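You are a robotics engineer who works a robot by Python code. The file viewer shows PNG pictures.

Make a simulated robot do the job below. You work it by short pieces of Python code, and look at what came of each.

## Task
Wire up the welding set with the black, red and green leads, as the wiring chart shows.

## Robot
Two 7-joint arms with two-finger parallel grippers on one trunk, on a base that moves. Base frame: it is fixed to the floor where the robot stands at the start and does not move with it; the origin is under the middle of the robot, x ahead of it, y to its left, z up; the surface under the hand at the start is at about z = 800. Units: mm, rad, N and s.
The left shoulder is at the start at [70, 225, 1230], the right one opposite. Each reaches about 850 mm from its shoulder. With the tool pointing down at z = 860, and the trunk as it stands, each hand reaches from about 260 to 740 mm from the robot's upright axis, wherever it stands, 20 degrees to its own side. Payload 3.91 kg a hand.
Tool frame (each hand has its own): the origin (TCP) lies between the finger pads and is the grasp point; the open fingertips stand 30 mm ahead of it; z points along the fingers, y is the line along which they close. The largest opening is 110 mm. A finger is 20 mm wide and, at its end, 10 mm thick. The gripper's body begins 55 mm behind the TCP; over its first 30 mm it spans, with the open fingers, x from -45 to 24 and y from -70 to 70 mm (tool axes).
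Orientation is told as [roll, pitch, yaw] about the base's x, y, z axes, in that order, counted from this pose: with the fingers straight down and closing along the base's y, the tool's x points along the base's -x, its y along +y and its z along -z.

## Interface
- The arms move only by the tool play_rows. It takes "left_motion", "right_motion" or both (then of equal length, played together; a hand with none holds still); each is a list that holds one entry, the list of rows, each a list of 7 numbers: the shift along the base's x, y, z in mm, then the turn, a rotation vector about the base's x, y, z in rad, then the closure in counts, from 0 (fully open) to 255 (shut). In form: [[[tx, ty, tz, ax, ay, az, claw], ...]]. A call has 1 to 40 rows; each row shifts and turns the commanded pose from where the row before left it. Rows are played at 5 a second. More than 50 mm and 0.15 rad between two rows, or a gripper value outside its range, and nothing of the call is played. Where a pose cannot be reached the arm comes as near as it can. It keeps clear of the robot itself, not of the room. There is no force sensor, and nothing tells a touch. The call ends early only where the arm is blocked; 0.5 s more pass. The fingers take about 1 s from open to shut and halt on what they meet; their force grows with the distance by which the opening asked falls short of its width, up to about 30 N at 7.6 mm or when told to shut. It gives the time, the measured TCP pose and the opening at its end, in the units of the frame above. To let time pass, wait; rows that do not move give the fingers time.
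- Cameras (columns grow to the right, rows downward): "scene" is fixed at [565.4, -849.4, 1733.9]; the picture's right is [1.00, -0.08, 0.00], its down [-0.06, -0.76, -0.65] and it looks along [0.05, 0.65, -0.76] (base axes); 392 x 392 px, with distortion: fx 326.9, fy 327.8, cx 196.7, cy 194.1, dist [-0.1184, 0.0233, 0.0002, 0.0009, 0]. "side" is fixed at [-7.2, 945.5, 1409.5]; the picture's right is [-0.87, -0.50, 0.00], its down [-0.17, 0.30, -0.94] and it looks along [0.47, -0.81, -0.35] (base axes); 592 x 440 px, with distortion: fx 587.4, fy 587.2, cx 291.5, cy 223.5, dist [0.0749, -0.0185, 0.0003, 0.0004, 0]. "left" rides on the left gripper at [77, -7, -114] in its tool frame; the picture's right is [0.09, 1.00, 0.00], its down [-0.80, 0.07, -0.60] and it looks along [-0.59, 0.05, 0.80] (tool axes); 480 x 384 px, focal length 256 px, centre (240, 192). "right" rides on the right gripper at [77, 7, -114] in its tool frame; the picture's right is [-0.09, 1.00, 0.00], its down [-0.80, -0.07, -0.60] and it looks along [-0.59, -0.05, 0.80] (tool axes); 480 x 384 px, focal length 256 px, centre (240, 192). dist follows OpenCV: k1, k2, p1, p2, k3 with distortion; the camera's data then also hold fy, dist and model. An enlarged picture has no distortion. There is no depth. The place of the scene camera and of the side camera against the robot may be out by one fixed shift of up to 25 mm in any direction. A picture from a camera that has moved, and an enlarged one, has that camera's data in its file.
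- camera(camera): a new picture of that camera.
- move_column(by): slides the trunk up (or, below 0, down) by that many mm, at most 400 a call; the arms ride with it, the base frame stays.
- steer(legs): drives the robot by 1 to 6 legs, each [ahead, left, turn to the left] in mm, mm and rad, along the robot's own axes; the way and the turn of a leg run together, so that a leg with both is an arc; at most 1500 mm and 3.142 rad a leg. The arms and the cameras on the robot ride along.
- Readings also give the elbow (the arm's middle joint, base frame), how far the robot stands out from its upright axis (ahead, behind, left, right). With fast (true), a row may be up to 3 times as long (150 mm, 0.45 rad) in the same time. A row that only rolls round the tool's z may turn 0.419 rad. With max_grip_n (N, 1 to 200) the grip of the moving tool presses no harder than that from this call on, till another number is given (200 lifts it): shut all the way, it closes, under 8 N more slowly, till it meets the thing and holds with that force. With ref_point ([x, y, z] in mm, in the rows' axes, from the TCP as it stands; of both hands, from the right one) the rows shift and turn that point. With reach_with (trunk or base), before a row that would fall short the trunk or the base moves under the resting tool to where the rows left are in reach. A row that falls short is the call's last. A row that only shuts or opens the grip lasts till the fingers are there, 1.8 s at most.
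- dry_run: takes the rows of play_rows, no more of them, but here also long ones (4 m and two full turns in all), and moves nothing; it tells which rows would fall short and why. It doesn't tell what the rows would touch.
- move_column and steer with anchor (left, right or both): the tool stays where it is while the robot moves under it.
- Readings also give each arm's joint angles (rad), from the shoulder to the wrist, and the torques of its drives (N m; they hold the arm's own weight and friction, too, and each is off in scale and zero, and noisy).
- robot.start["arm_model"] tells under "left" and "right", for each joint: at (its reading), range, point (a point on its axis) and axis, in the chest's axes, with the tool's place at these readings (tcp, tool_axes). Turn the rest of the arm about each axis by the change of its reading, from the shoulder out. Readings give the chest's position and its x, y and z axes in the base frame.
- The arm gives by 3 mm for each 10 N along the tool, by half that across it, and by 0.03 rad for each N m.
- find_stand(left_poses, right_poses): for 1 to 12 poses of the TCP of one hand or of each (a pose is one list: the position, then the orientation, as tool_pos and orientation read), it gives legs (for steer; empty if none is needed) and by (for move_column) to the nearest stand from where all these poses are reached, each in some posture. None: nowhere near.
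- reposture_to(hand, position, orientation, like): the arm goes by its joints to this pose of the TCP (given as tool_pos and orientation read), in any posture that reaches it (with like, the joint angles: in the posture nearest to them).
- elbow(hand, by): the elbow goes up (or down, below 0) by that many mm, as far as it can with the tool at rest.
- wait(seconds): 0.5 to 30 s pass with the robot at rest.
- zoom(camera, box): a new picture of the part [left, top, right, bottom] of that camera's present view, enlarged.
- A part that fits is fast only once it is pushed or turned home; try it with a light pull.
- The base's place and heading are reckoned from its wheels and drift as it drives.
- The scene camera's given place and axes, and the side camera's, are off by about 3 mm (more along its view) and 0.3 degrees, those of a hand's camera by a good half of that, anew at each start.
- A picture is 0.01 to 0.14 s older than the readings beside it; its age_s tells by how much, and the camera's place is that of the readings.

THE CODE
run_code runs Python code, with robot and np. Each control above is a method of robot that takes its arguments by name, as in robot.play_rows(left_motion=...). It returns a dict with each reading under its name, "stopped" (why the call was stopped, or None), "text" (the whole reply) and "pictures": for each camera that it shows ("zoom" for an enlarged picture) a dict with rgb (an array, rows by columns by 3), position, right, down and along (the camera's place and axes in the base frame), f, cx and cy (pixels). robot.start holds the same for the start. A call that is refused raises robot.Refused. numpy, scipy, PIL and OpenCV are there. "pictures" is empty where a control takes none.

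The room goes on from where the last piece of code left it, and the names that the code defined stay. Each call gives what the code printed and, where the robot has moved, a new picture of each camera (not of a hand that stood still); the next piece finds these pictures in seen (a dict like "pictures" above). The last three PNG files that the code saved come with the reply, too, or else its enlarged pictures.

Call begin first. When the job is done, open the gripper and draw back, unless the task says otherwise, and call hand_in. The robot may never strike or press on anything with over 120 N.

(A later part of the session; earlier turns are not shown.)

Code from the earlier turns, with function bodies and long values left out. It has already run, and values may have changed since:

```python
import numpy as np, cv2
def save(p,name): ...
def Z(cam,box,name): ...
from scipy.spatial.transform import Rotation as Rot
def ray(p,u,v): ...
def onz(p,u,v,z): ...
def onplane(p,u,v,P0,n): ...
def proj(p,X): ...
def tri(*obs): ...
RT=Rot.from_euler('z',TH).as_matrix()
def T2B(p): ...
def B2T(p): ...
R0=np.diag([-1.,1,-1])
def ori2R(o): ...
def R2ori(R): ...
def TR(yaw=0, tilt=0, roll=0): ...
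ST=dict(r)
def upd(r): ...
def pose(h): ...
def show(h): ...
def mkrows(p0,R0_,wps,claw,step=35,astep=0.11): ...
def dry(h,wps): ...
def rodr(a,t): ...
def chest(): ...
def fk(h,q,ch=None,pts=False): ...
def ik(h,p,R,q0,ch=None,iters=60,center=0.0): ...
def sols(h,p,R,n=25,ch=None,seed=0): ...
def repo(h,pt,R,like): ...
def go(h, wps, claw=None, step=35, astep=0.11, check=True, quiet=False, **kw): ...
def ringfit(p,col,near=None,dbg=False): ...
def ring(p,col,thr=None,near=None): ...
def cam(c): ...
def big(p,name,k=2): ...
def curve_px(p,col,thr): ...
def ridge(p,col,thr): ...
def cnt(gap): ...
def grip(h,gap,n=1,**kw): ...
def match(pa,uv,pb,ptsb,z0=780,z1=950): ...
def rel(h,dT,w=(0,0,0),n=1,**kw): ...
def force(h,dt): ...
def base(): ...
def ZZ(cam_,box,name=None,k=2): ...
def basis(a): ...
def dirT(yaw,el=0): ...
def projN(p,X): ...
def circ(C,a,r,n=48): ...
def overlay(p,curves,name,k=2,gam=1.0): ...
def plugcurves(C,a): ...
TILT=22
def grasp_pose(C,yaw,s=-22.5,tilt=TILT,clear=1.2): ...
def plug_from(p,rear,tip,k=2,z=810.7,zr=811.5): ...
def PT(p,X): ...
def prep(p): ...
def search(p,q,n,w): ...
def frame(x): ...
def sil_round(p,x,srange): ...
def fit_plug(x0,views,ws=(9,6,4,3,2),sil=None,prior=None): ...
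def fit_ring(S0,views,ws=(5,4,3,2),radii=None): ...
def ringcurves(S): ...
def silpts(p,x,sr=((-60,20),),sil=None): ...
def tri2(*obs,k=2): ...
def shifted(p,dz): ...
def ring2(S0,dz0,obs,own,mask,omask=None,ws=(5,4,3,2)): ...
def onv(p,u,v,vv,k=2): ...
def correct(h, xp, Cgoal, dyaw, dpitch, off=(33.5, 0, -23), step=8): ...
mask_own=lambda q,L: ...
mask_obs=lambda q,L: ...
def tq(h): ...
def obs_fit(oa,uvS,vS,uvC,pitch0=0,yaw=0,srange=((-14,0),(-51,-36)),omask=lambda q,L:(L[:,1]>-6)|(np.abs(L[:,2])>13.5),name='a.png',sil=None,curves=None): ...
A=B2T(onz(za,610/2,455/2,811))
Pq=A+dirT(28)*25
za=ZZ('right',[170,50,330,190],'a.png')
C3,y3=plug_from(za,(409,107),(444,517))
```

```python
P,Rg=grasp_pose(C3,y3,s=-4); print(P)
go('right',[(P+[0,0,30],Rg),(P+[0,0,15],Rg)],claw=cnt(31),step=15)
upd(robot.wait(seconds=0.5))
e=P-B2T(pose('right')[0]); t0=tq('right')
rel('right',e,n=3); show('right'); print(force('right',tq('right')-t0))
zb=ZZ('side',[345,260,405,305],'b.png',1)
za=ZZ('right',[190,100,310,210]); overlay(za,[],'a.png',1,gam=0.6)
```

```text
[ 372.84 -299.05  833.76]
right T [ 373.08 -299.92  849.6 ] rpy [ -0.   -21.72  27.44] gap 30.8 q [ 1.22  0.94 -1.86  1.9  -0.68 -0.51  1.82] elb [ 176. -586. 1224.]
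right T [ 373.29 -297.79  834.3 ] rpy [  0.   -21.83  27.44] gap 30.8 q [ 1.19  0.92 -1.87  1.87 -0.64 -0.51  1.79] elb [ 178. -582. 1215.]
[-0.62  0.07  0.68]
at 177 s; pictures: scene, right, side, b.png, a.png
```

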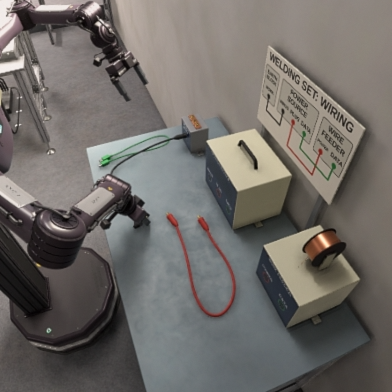

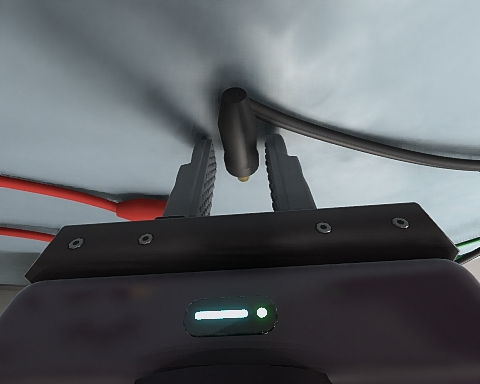

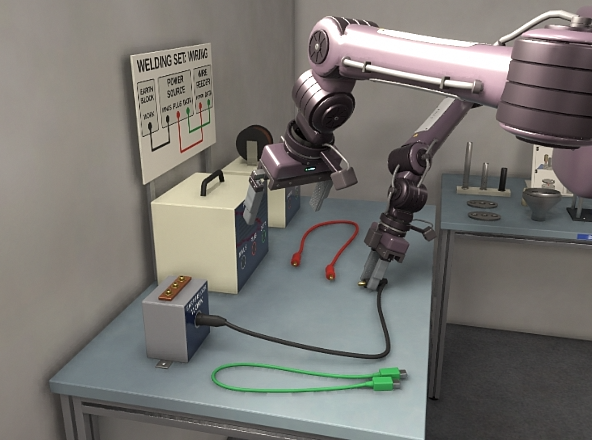

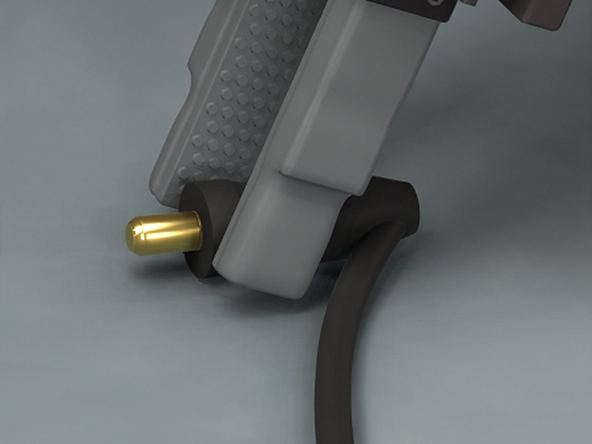

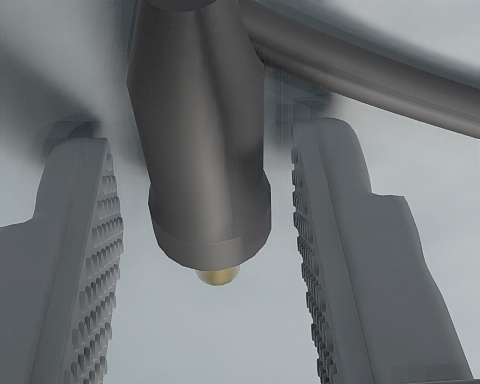

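```python
rel('right',-2*dirT(y3)+[0,0,-0.5])
grip('right',0)
rel('right',[0,0,45],n=3)
go('right',[([450,-235,880],TR(10,TILT)),([540,-225,870],TR(-5,TILT)),([540,-225,845],TR(-5,TILT))],step=15)
b=Z('scene',[80,110,260,300],'b.png')
zb=ZZ('side',[230,240,380,360],'a.png',1)
```

```text
right gap 20.3
right T [ 540.67 -225.66  844.2 ] rpy [  0.17 -22.29  -5.27] gap 20.4 q [ 1.22  0.32 -1.69  1.12 -0.93 -0.48  2.35] elb [ 266. -433. 1198.]
at 183 s; pictures: scene, right, side, b.png, a.png
```

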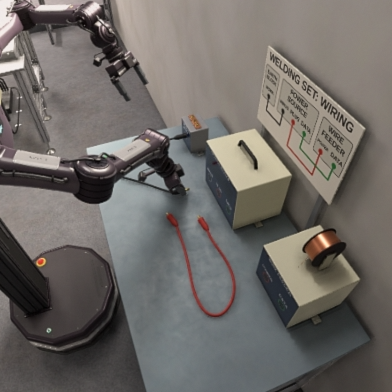

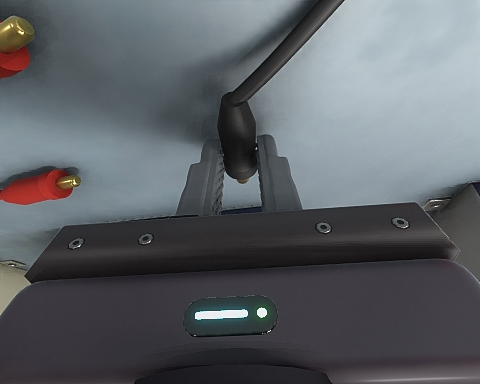

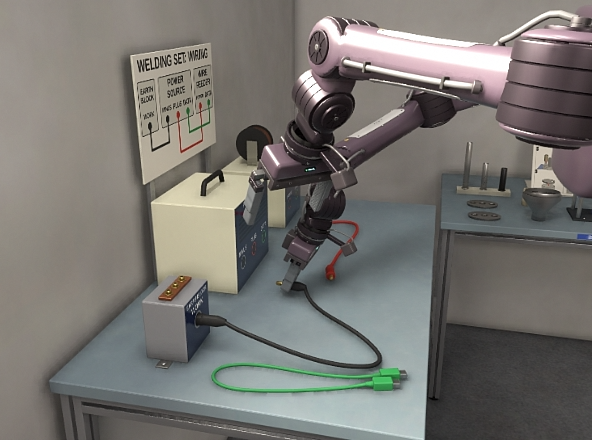

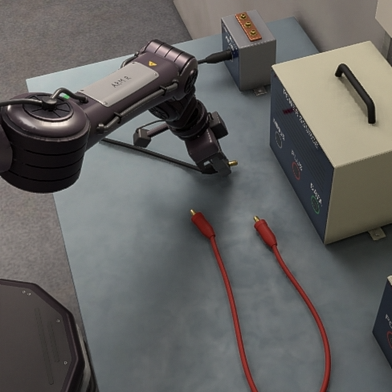

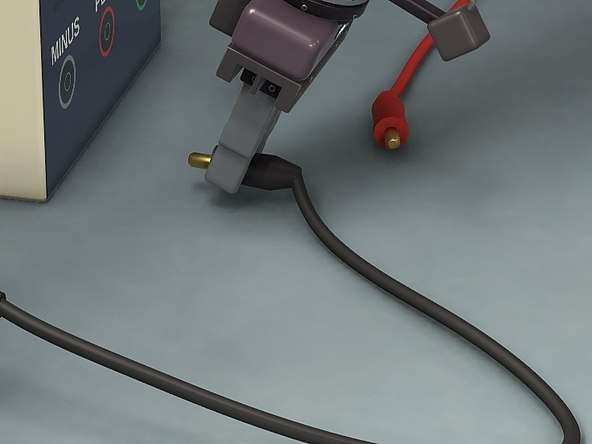

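```python
rel('right',[0,0,-10.7],n=3); show('right')
grip('right',34)
za=ZZ('right',[190,80,310,200]); overlay(za,[],'a.png',1,gam=0.6)
rel('right',-16*dirT(-5),n=3); upd(robot.wait(seconds=0.5)); show('right')
za=ZZ('right',[195,115,295,220]); overlay(za,[],'b.png',2,gam=0.6)
zb=ZZ('side',[260,260,320,305],'c.png',1)
```

```text
right T [ 540.51 -225.51  833.9 ] rpy [  0.17 -22.29  -5.39] gap 20.4 q [ 1.2   0.31 -1.7   1.09 -0.9  -0.48  2.33] elb [ 268. -431. 1186.]
right gap 34.6
right T [ 524.84 -222.43  833.1 ] rpy [  0.23 -22.35  -5.27] gap 34.6 q [ 1.19  0.34 -1.69  1.17 -0.92 -0.52  2.37] elb [ 265. -441. 1187.]
at 186 s; pictures: scene, right, side, a.png, b.png, c.png
```

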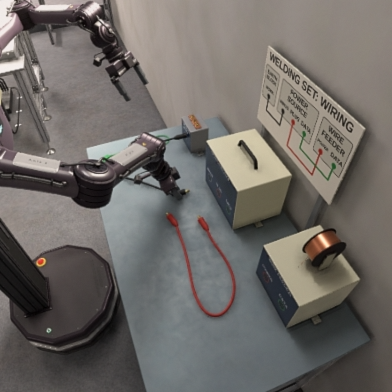

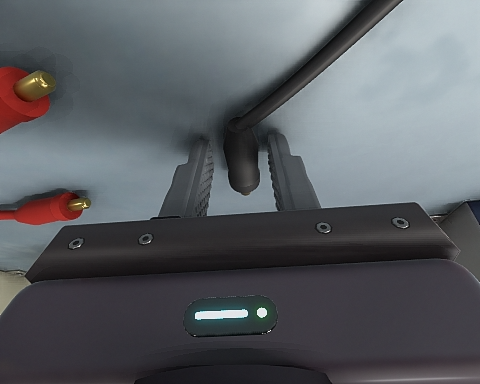

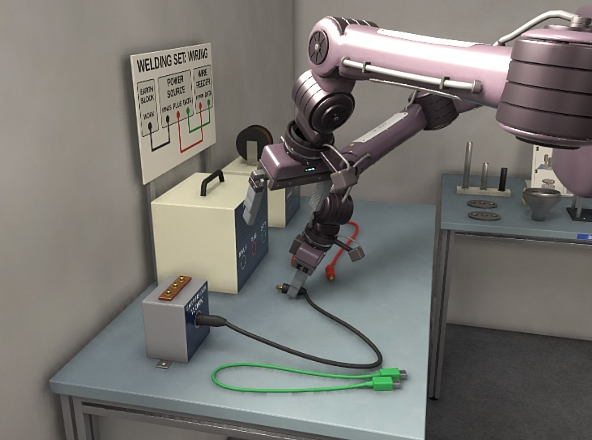

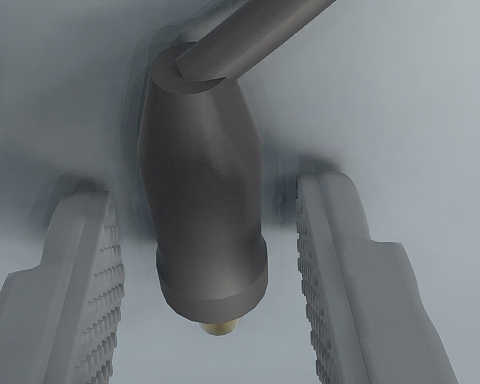

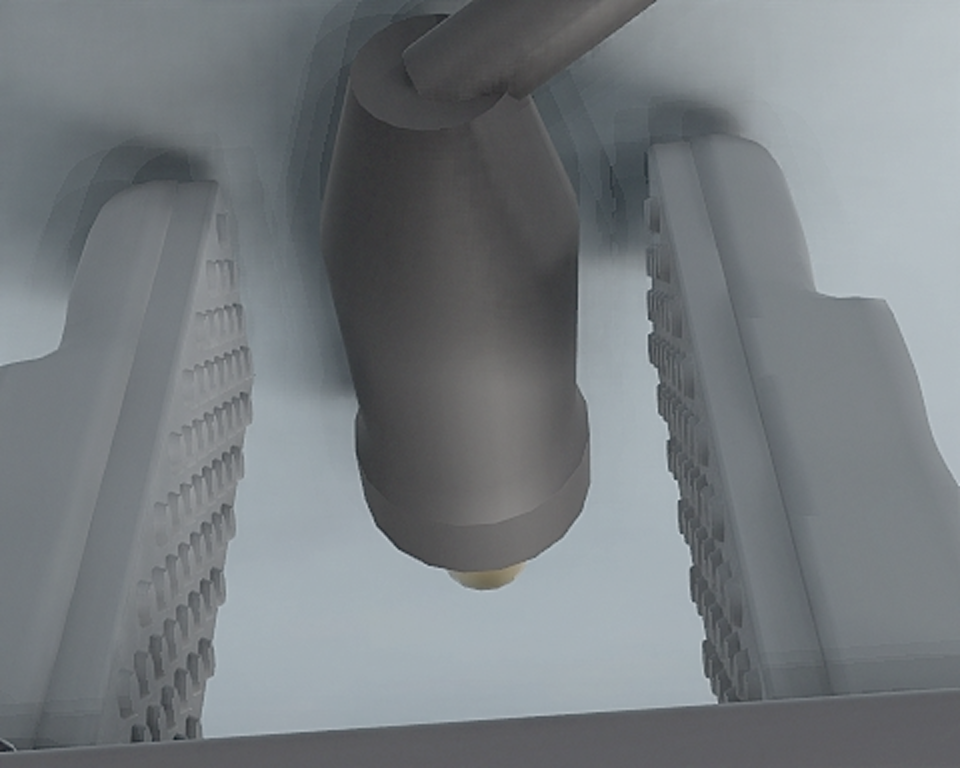

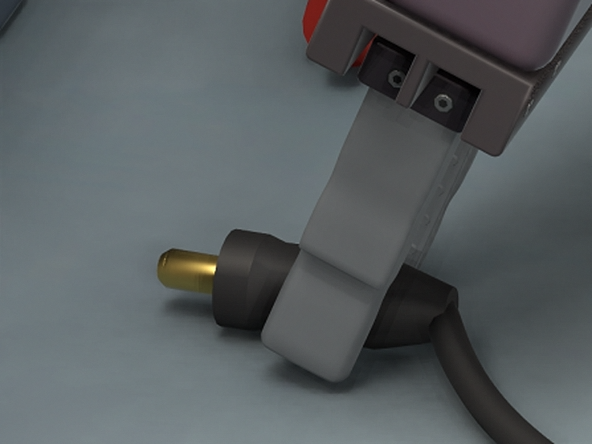

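```python
rel('right',[0,1,0])
grip('right',0)
rel('right',[0,0,30],n=3)
go('right',[([570,-243,886],TR(0,21))],step=15)
tgt=np.array([640,-243,858.])
Po=tgt-dirT(-66)*145+[0,0,24]; print(Po)
go('left',[([540,-70,980],TR(-62,42)),(Po,TR(-66,44))],claw=0,step=25)
upd(robot.wait(seconds=0.5))
oa=ZZ('left',[165,145,275,225]); overlay(oa,[],'a.png',gam=0.6)
ra=ZZ('right',[195,115,295,220]); overlay(ra,[],'b.png',gam=0.55)
```

```text
right gap 20.0
right T [ 569.2  -241.31  885.6 ] rpy [  0.23 -20.8   -0.23] gap 20.0 q [ 1.3   0.34 -1.66  1.07 -1.   -0.37  2.22] elb [ 276. -440. 1218.]
[ 581.02 -110.54  882.  ]
left T [ 580.89 -110.34  882.3 ] rpy [ -0.   -43.77 -65.95] gap 110.0 q [ 1.23  0.36 -1.75  0.96 -0.47  0.29  1.09] elb [ 267.  182. 1201.]
at 194 s; pictures: scene, right, left, side, a.png, b.png
```

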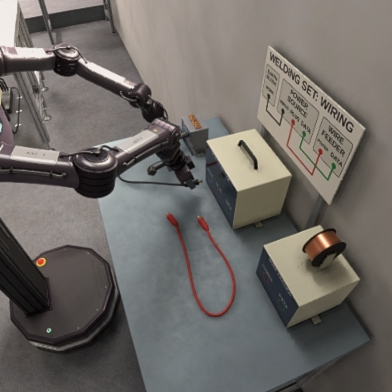

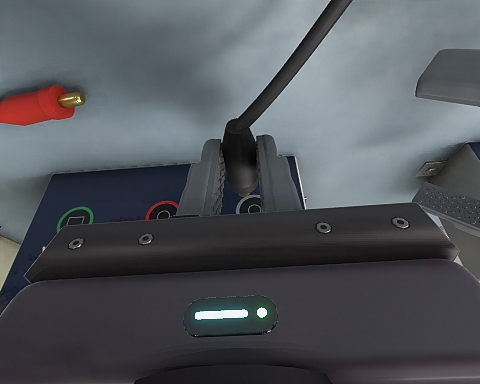

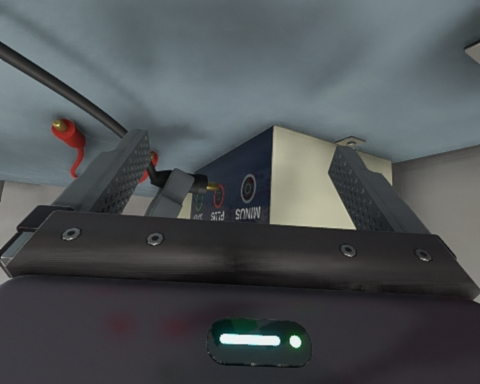

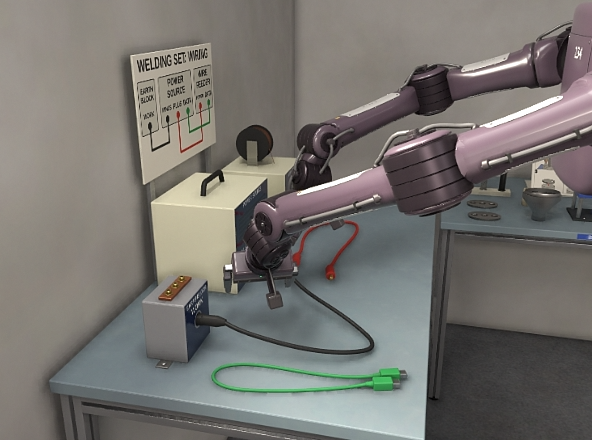

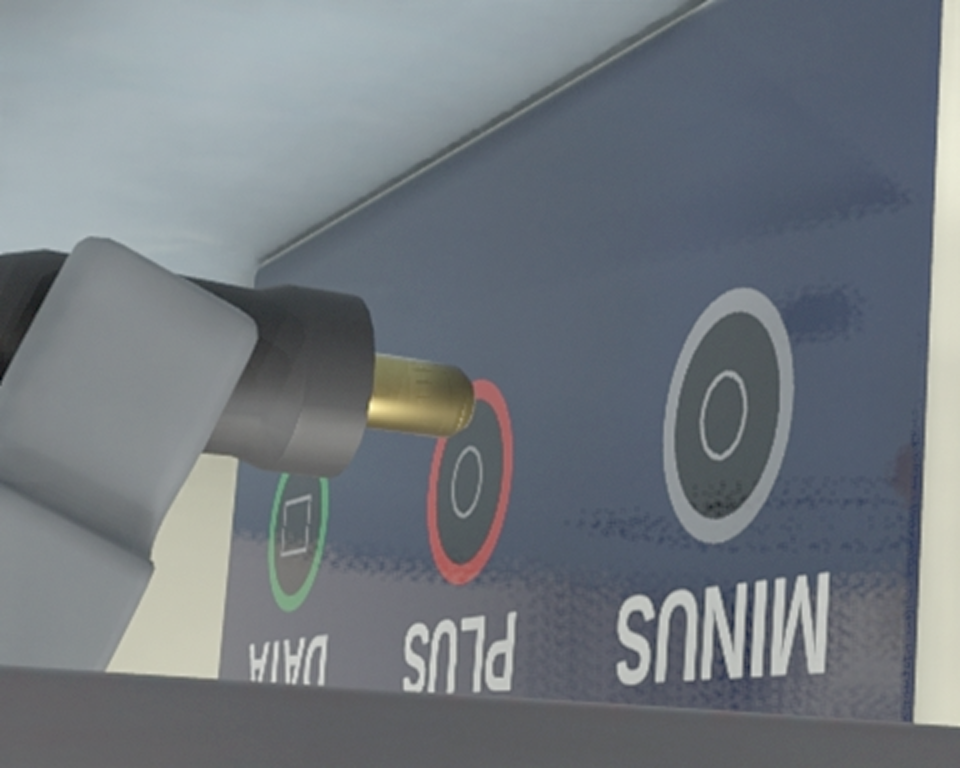

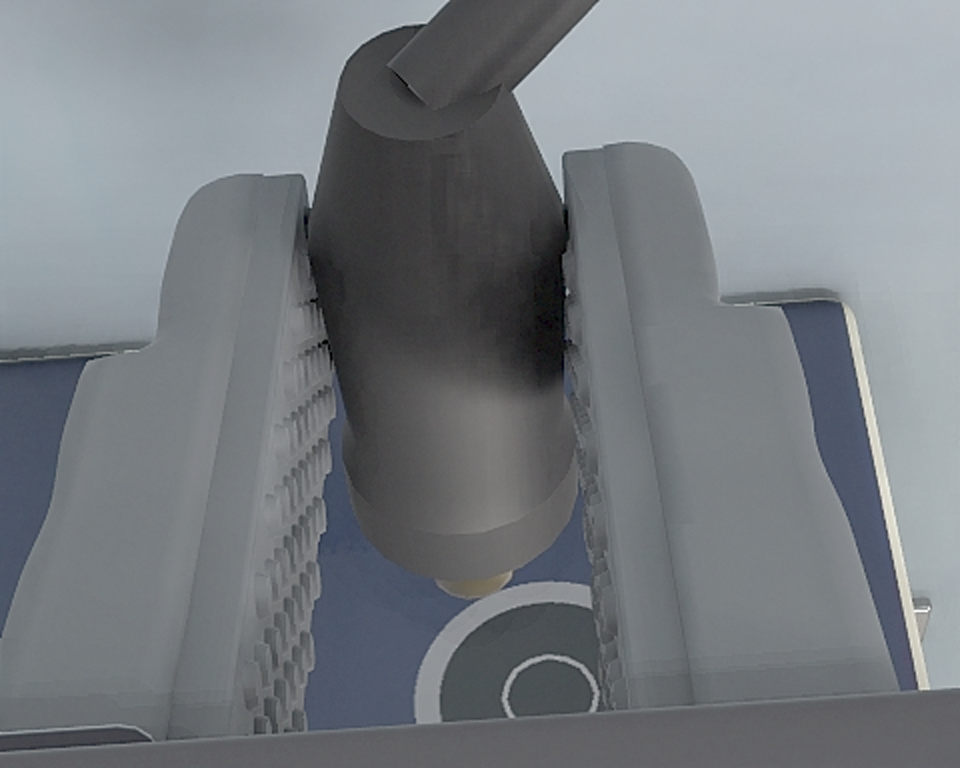

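```python
def tri_dz(obs,uvo,own,uvr,k=2):
    # point from the observer's ray and the own camera's vertical plane; dz = height misfit
    o,d=ray(own,uvr[0]/k,uvr[1]/k); n=np.cross(d,[0,0,1.]); n/=np.linalg.norm(n)
    X=onplane(obs,uvo[0]/k,uvo[1]/k,o,n); t=((X-o)[:2]@d[:2])/(d[:2]@d[:2])
    return B2T(X), X[2]-(o+t*d)[2]
def measure(oa,ra,So,Sr,To,Tr,pitch0=0,pin=15.3,sr=((-14,16),),sil=None,curves=None,name='a.png'):
    S,dzs=tri_dz(oa,So,ra,Sr); Tp,dzt=tri_dz(oa,To,ra,Tr)
    C0=Tp-dirT(0,pitch0)*pin
    xp=fit_plug([*C0,0,pitch0],[(oa,sr)],ws=(4,3,2,2),prior=np.array([0,50,0,50,0]),sil=sil)
    tip=xp[:3]+pin*dirT(*xp[3:5])
    print('S',S,'dz',round(dzs,1),round(dzt,1),'picked tip-S',Tp-S,'fit tip-S',tip-S,'pitch',xp[4].round(2))
    overlay(oa,(curves or plugcurves)(xp[:3],dirT(*xp[3:5]))+ringcurves(S),name,gam=0.6)
    return S,xp
S,xp=measure(oa,ra,(724,415),(551,697),(461,401),(473,572))
```

```text
plug [ 608.19 -245.11  862.44    0.     -0.59] n [115] med 0.69
S [ 656.94 -237.99  860.25] dz 3.6 2.9 picked tip-S [-33.42  -7.13   1.87] fit tip-S [-33.45  -7.12   2.03] pitch -0.59
at 194 s; pictures: a.png
```

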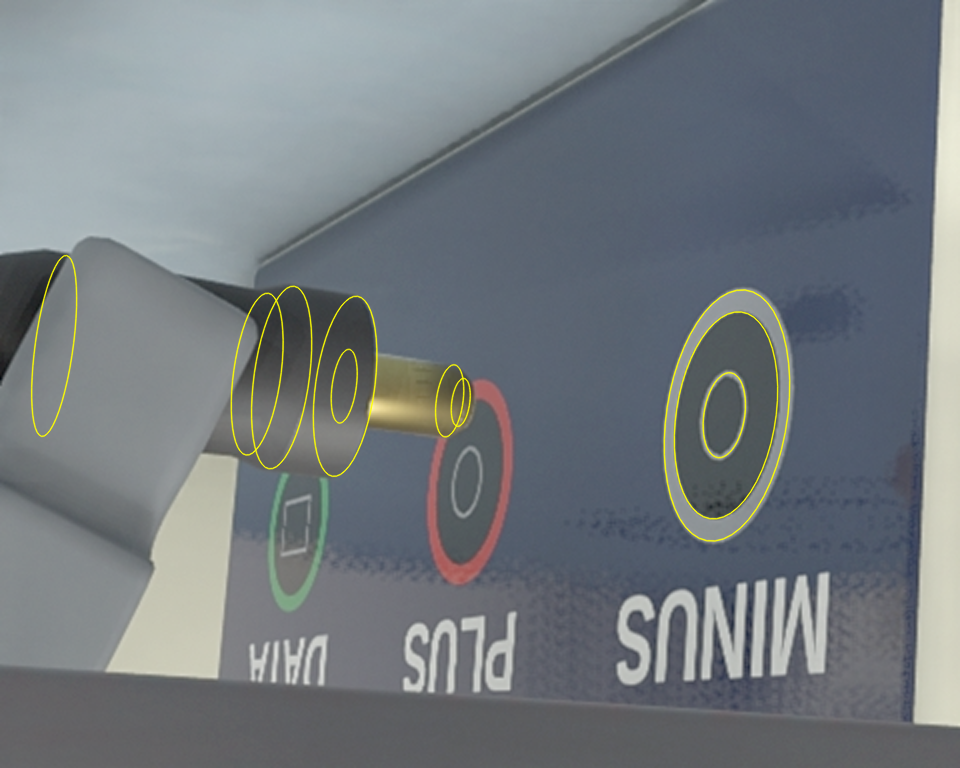

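```python
xg=correct('right',xp,S-[20.5,0,0],0.5,0.9,off=(38,0,-23))
def look(oc='left',wc='right',S=None):
    p=cam(oc); q=projN(p,T2B(S))
    oa=ZZ(oc,[q[0]-48,q[1]-32,q[0]+32,q[1]+32] if oc=='left' else [q[0]-32,q[1]-32,q[0]+48,q[1]+32]); ra=ZZ(wc,[205,160,285,224])
    overlay(oa,[],'a.png',gam=0.6); overlay(ra,[],'b.png',gam=0.55); return oa,ra
oa,ra=look(S=S)
```

```text
right T [ 596.59 -235.45  881.7 ] rpy [  0.23 -21.6    0.57] gap 20.0 q [ 1.29  0.25 -1.66  0.89 -0.95 -0.32  2.12] elb [ 282. -412. 1217.]
at 197 s; pictures: scene, right, side, a.png, b.png
```

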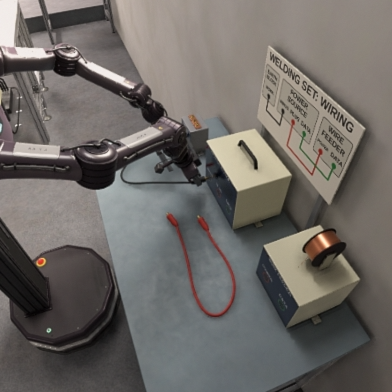

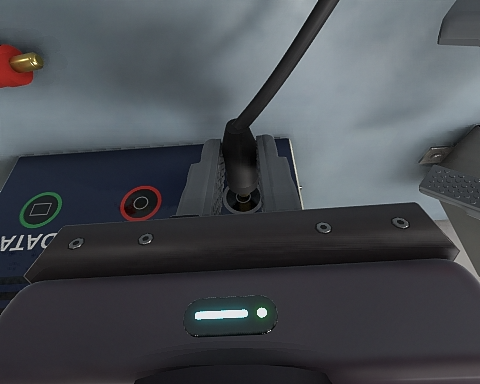

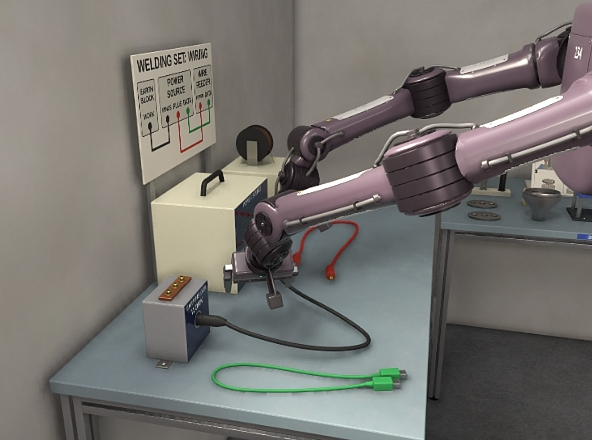

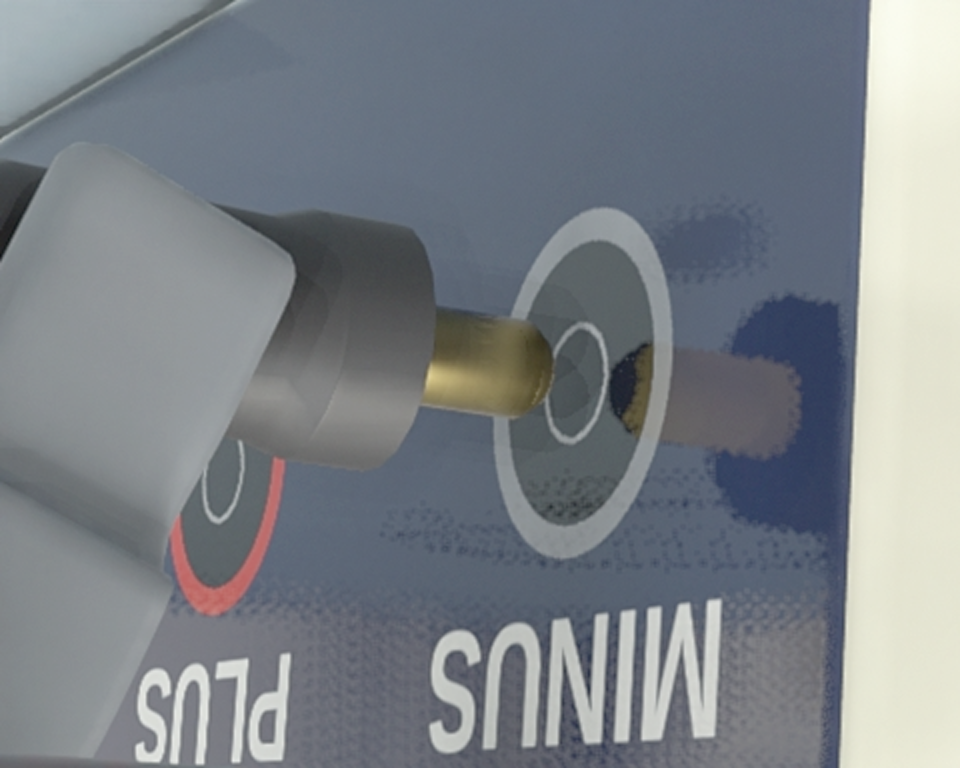

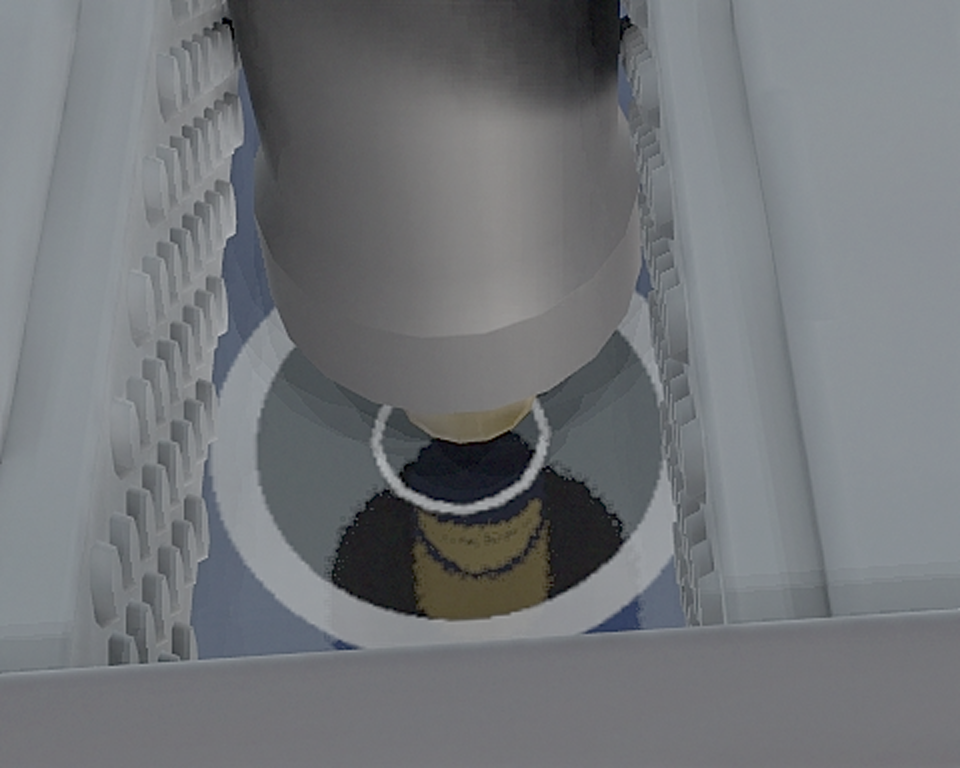

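```python
S,xp=measure(oa,ra,(576,382),(461,439),(537,370),(469,395))
e=S-(xp[:3]+15.3*dirT(*xp[3:5]))
rel('right',[2,e[1],e[2]],n=2); upd(robot.wait(seconds=0.5)); t0=tq('right')
def push(h,steps,fmax,comp=0.0):
    # comp: feed-forward against the arm's give (nose up, deg per step)
    for d in steps:
        rel(h,[d,0,0],n=2); f=force(h,tq(h)-t0); e=Rot.from_matrix(RT.T@pose(h)[1]@R0).as_euler('xyz',degrees=True)
        print(B2T(ST[h+'_tool_pos']),e,f)
        if f[0]>fmax: break
push('right',[4,4,4,4,3],15)
oa,ra=look(S=S)
```

```text
plug [ 636.08 -235.59  860.23    0.      0.65] n [94] med 0.4
S [ 656.04 -236.4   860.47] dz 5.1 5.2 picked tip-S [-4.6   0.81 -0.38] fit tip-S [-4.67  0.81 -0.06] pitch 0.65
[ 602.95 -236.19  882.  ] [  0.23 -21.6    0.57] [ 3.98  1.43 -4.47]
[ 606.03 -237.41  881.4 ] [  0.29 -21.54   0.63] [ 5.7   1.36 -3.03]
[ 610.27 -235.75  882.  ] [  0.17 -21.6    0.46] [ 5.47  1.52 -1.9 ]
[ 611.53 -237.48  882.6 ] [  0.17 -21.31   0.52] [10.93  3.14 -4.09]
[ 613.39 -236.15  882.8 ] [ -0.06 -21.08   0.57] [15.11  2.77 -5.2 ]
at 202 s; pictures: scene, right, side, a.png, b.png
```

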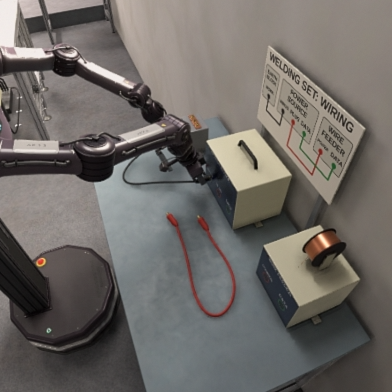

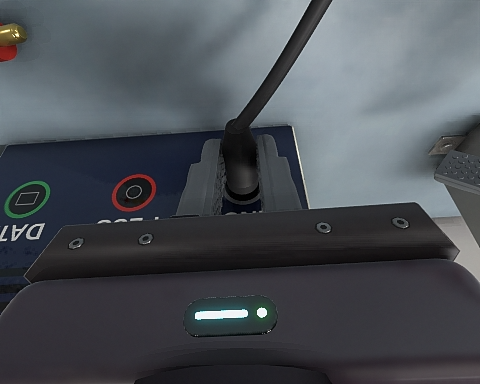

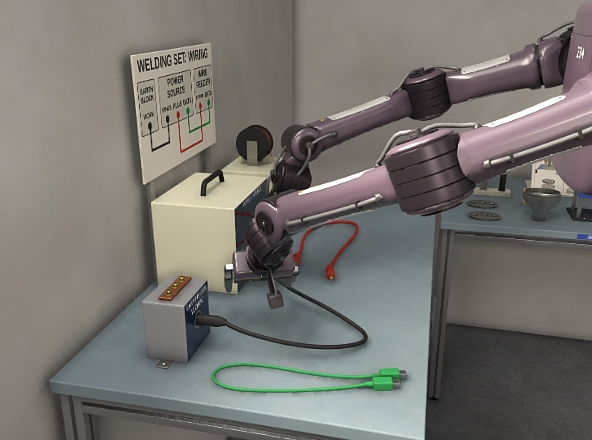

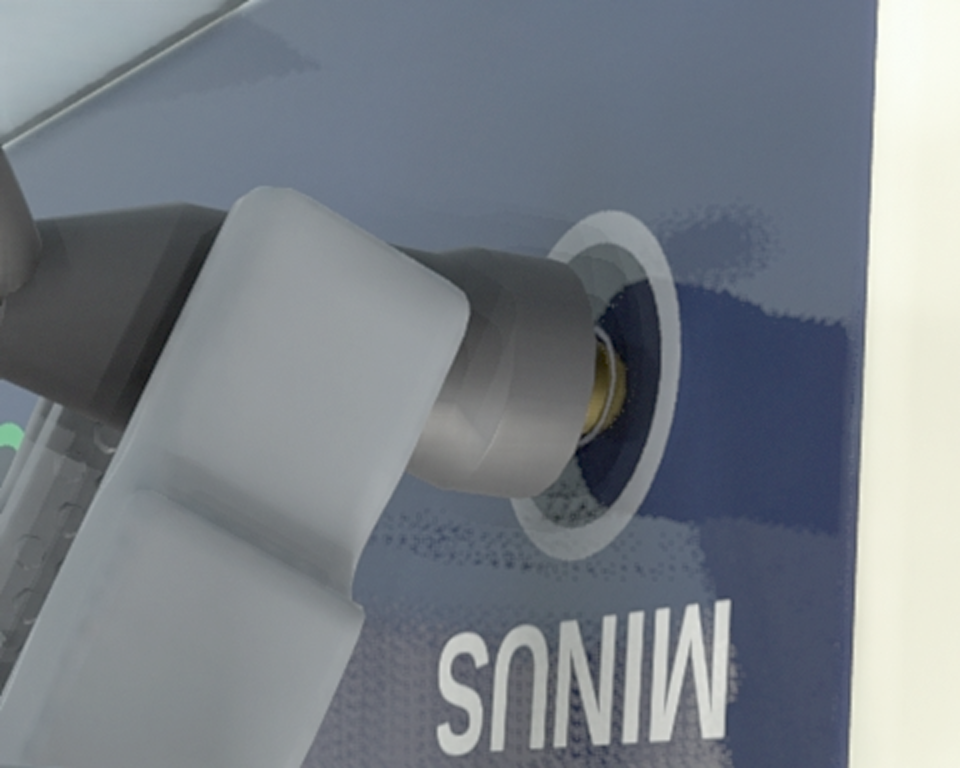

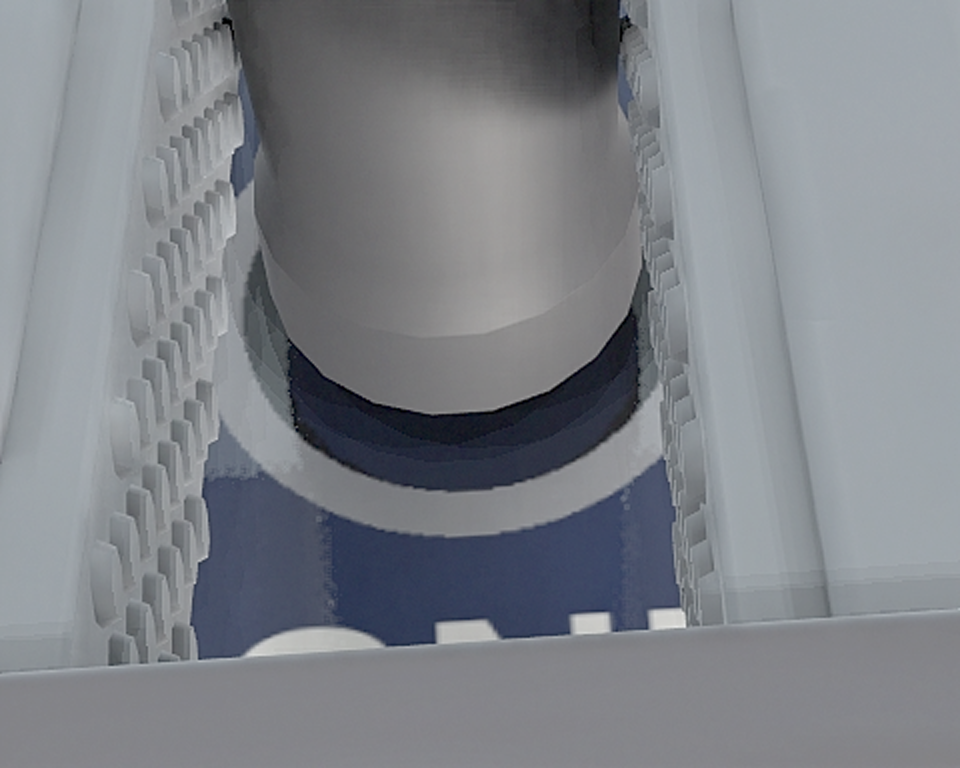

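```python
rel('right',[2,0,-0.3],np.radians([0,-0.5,0]),n=2)
push('right',[2,2,2,2,2,2],31)
oa,ra=look(S=S)
```

```text
[ 618.49 -235.47  882.4 ] [  0.   -21.54   0.46] [16.04  3.01 -4.65]
[ 618.62 -235.4   882.6 ] [  0.06 -21.31   0.52] [22.08  3.4  -7.32]
[ 618.62 -235.4   882.7 ] [  0.   -21.14   0.4 ] [25.86  4.1  -7.83]
[ 618.74 -235.34  882.8 ] [ -0.06 -20.97   0.34] [30.7   4.84 -8.59]
[ 618.86 -235.27  882.8 ] [ -0.11 -20.8    0.4 ] [36.08  4.4  -8.38]
at 205 s; pictures: scene, right, side, a.png, b.png
```

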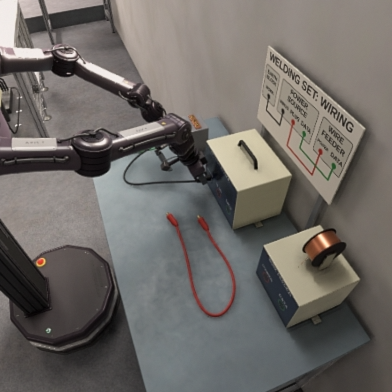

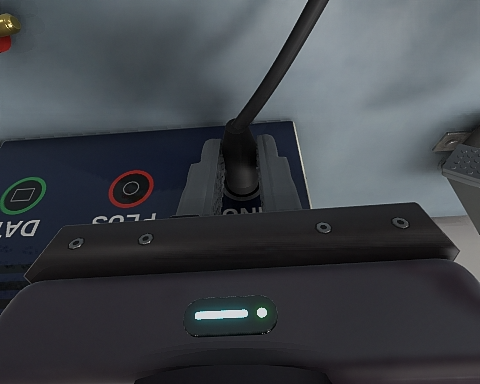

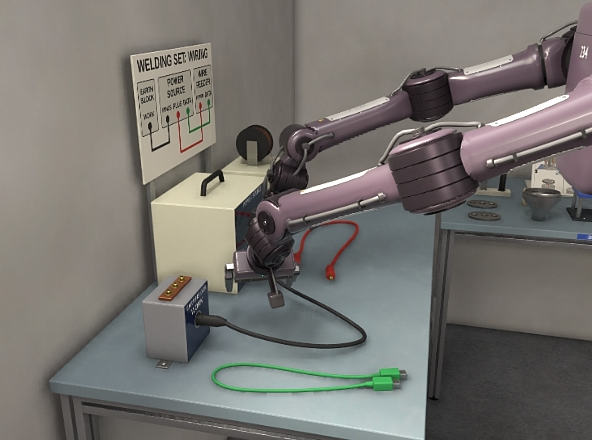

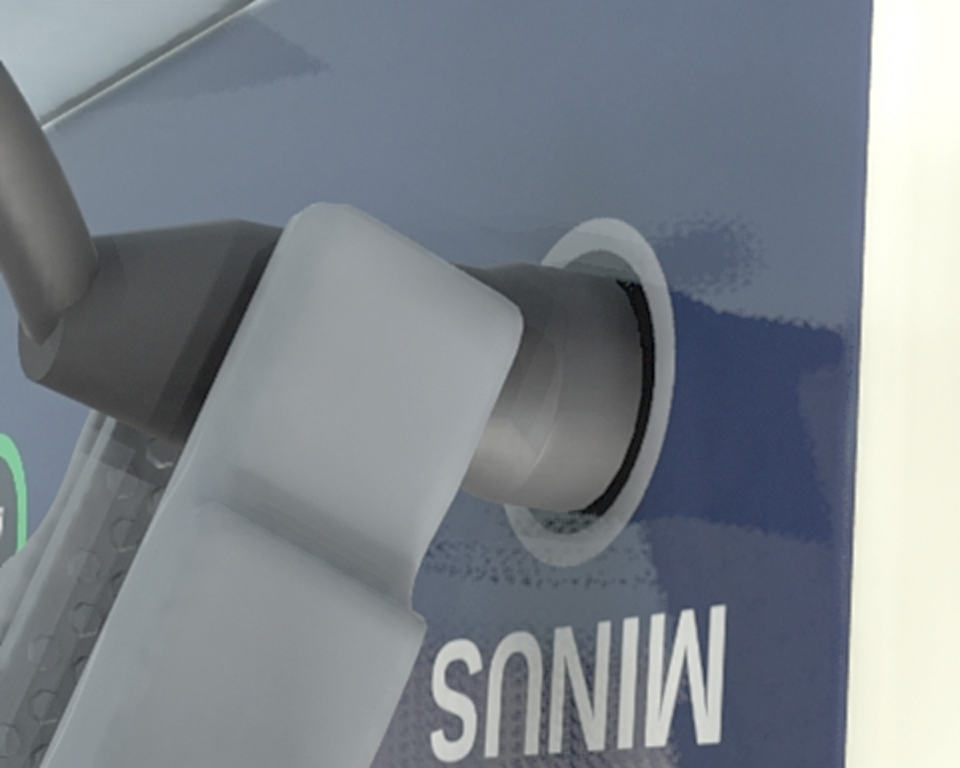

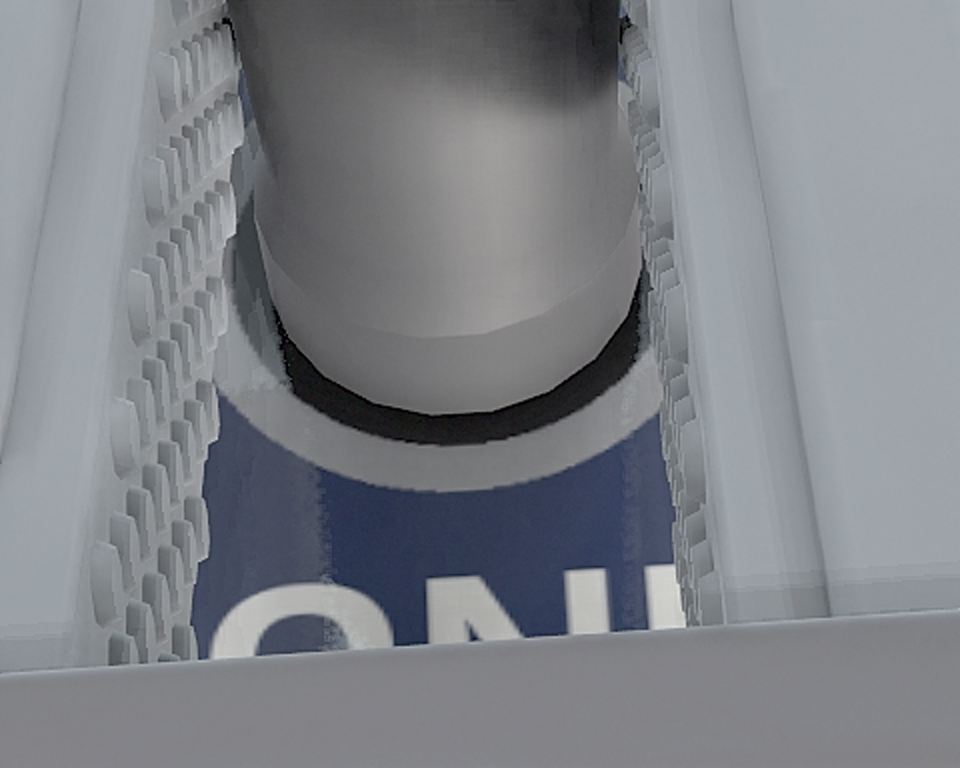

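```python
def unload_pull(h,steps=(-6,-4,-2,-1.5,-1.5,-1.5,-1.5,-1.5),fpull=-4):
    for d in steps:
        rel(h,[d,0,0],n=2); f=force(h,tq(h)-t0); print(B2T(ST[h+'_tool_pos']),f)
        if f[0]<fpull: break
unload_pull('right')
oa,ra=look(S=S)
rel('right',[3,0,0],n=2); print(force('right',tq('right')-t0))
grip('right',36)
rel('right',[-20,0,50],n=4); rel('right',[-50,-30,40],n=3); show('right')
q=projN(cam('left'),T2B(S)); oc=ZZ('left',[q[0]-65,q[1]-36,q[0]+25,q[1]+36]); overlay(oc,[],'b.png',1,gam=0.6)
```

```text
[ 618.77 -235.24  882.6 ] [23.89  3.12 -6.95]
[ 618.64 -235.31  882.4 ] [12.21  2.18 -5.32]
[ 618.42 -235.35  882.2 ] [ 7.02  2.9  -4.8 ]
[ 618.42 -235.35  882.1 ] [ 3.6   2.72 -2.72]
[ 617.81 -237.77  881.5 ] [-3.19  2.31 -1.94]
[ 617.69 -237.84  881.4 ] [-6.97  0.84  2.05]
[-0.95  1.87 -1.34]
right gap 35.9
right T [ 548.38 -265.49  970.6 ] rpy [  0.29 -22.17   0.34] gap 35.9 q [ 1.39  0.53 -1.55  1.38 -1.18 -0.42  2.33] elb [ 262. -490. 1254.]
at 213 s; pictures: scene, right, side, a.png, b.png
```

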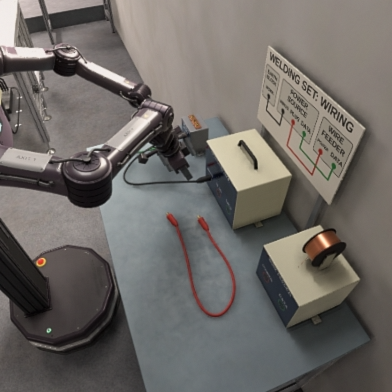

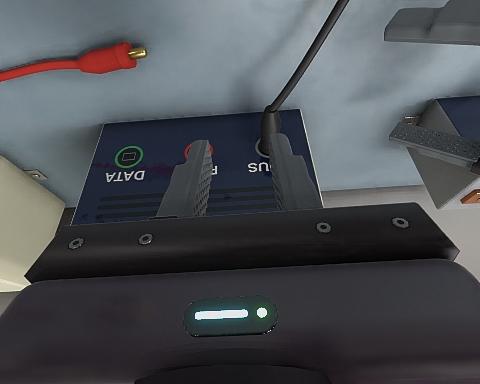

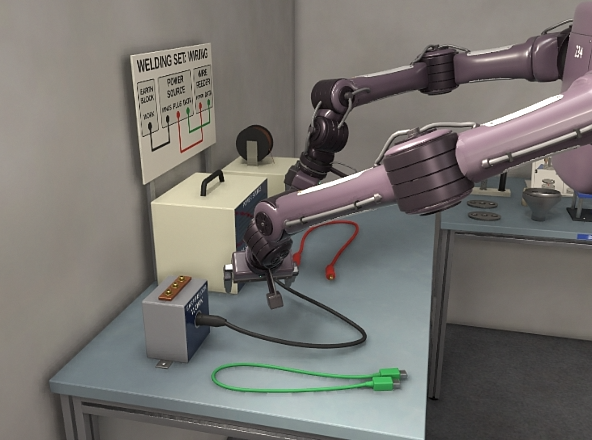

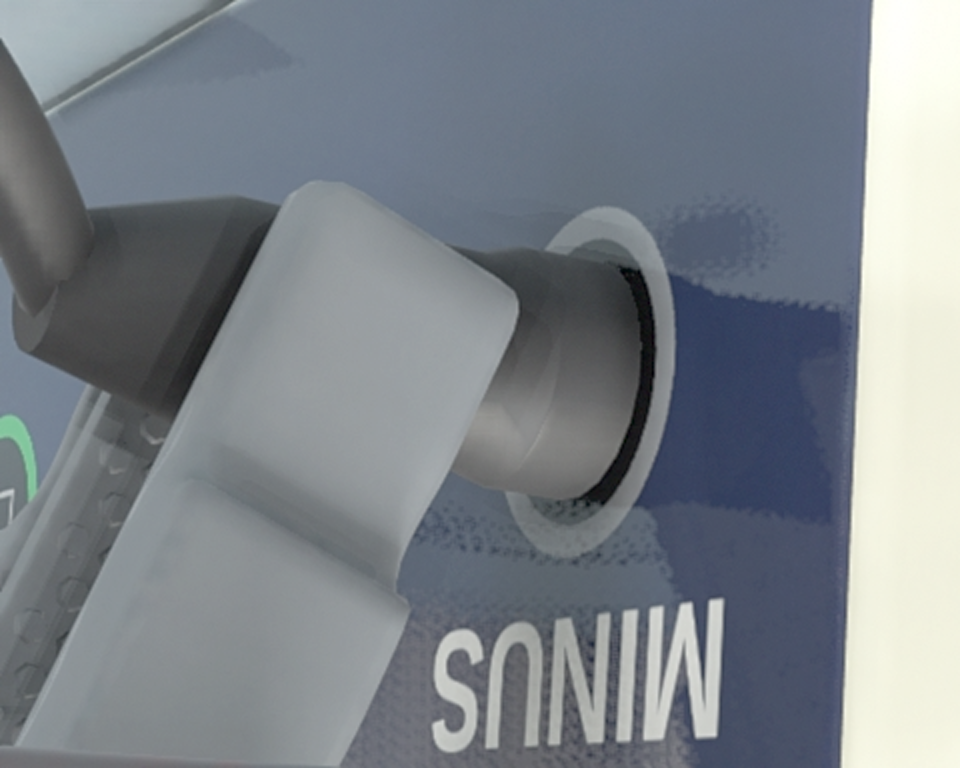

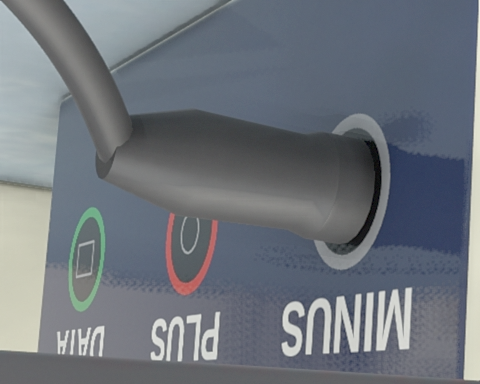

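```python
go('left',[([545,-70,980],TR(-62,42)),([480,50,1080],TR(-45,30))],step=30)
go('right',[([500,-290,1000],TR(30,22))])
upd(robot.steer(legs=[[30,-230,0]])); print(base())
go('right',[([545,-420,920],TR(80,TILT)),([548,-410,885],TR(92,TILT))],claw=cnt(38))
upd(robot.wait(seconds=0.5))
za=ZZ('right',[170,50,330,190],'a.png')
```

```text
left T [ 478.05   49.87 1078.2 ] rpy [ -0.29 -30.25 -45.03] gap 110.0 q [ 1.59  1.03 -1.56  1.85 -1.06 -0.    1.61] elb [ 168.  342. 1304.]
right T [ 498.84 -290.14 1000.9 ] rpy [ -0.23 -22.06  30.37] gap 35.9 q [ 1.44  0.79 -1.56  1.66 -1.12 -0.23  1.84] elb [ 221. -552. 1273.]
(array([ -42.6, -365.9]), 0.003, 1303.2)
right T [ 545.99 -409.44  887.5 ] rpy [  0.23 -21.94  91.9 ] gap 38.2 q [ 1.38  0.29 -1.82  0.98 -0.96  0.31  0.73] elb [ 316. -656. 1235.]
at 223 s; pictures: scene, right, left, side, a.png
```

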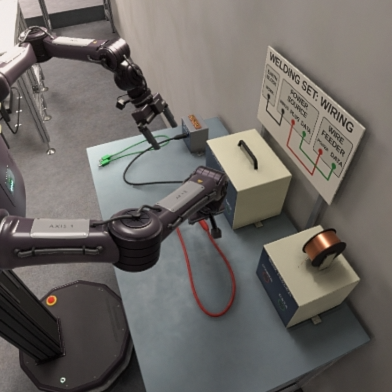

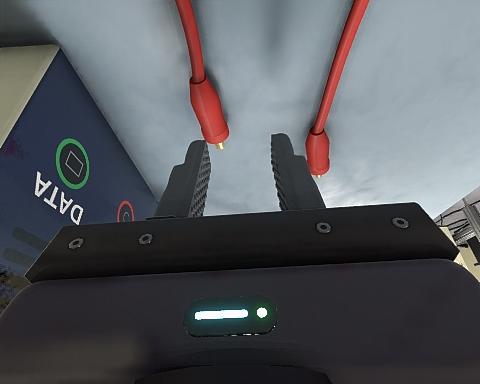

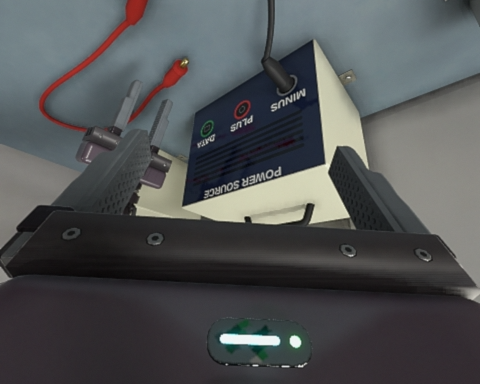

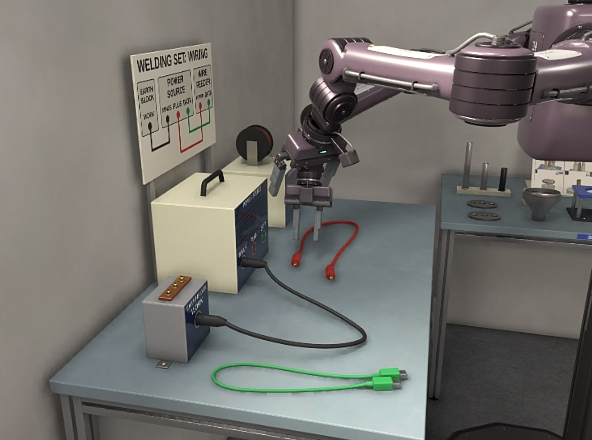

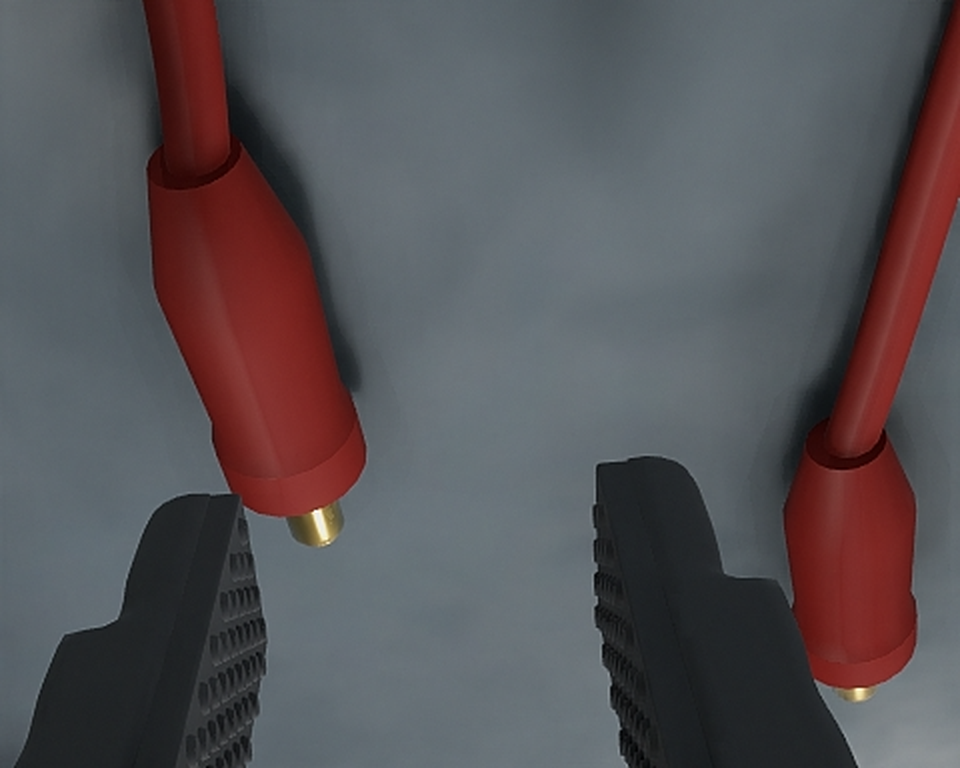

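```python
C4,y4=plug_from(za,(194,160),(319,527))
plug_from(za,(846,444),(855,685))
def approach(h,C,yaw,s=-21.5,gap=34,tilt=TILT):
    global t0
    P,Rg=grasp_pose(C,yaw,s=s,tilt=tilt); print(P)
    go(h,[(P+[0,0,35],Rg),(P+[0,0,20],Rg)],claw=cnt(gap),step=15)
    upd(robot.wait(seconds=0.5)); t0=tq(h); return P
P=approach('right',C4,y4)
za=ZZ('right',[180,70,320,190]); overlay(za,plugcurves(C4,dirT(y4)),'a.png',1,gam=0.7)
rel('right',P-B2T(pose('right')[0]),n=3); upd(robot.wait(seconds=0.5)); show('right'); print(force('right',tq('right')-t0))
za=ZZ('right',[195,115,295,220]); overlay(za,[],'b.png',2,gam=0.7)
```

```text
len 66.8 C [ 566.12 -372.44  810.7 ] yaw 96.4
len 67.3 C [ 471.55 -318.97  810.7 ] yaw 103.2
[ 569.58 -403.06  833.76]
right T [ 569.65 -402.79  853.9 ] rpy [ -0.4  -22.    96.54] gap 34.0 q [ 1.33  0.08 -1.94  0.61 -0.93  0.49  0.57] elb [ 317. -595. 1216.]
right T [ 570.04 -402.91  833.4 ] rpy [ -0.4  -22.    96.54] gap 34.0 q [ 1.29  0.03 -1.98  0.52 -0.89  0.53  0.56] elb [ 313. -578. 1207.]
[-0.9  -1.26  2.35]
at 227 s; pictures: scene, right, side, a.png, b.png
```

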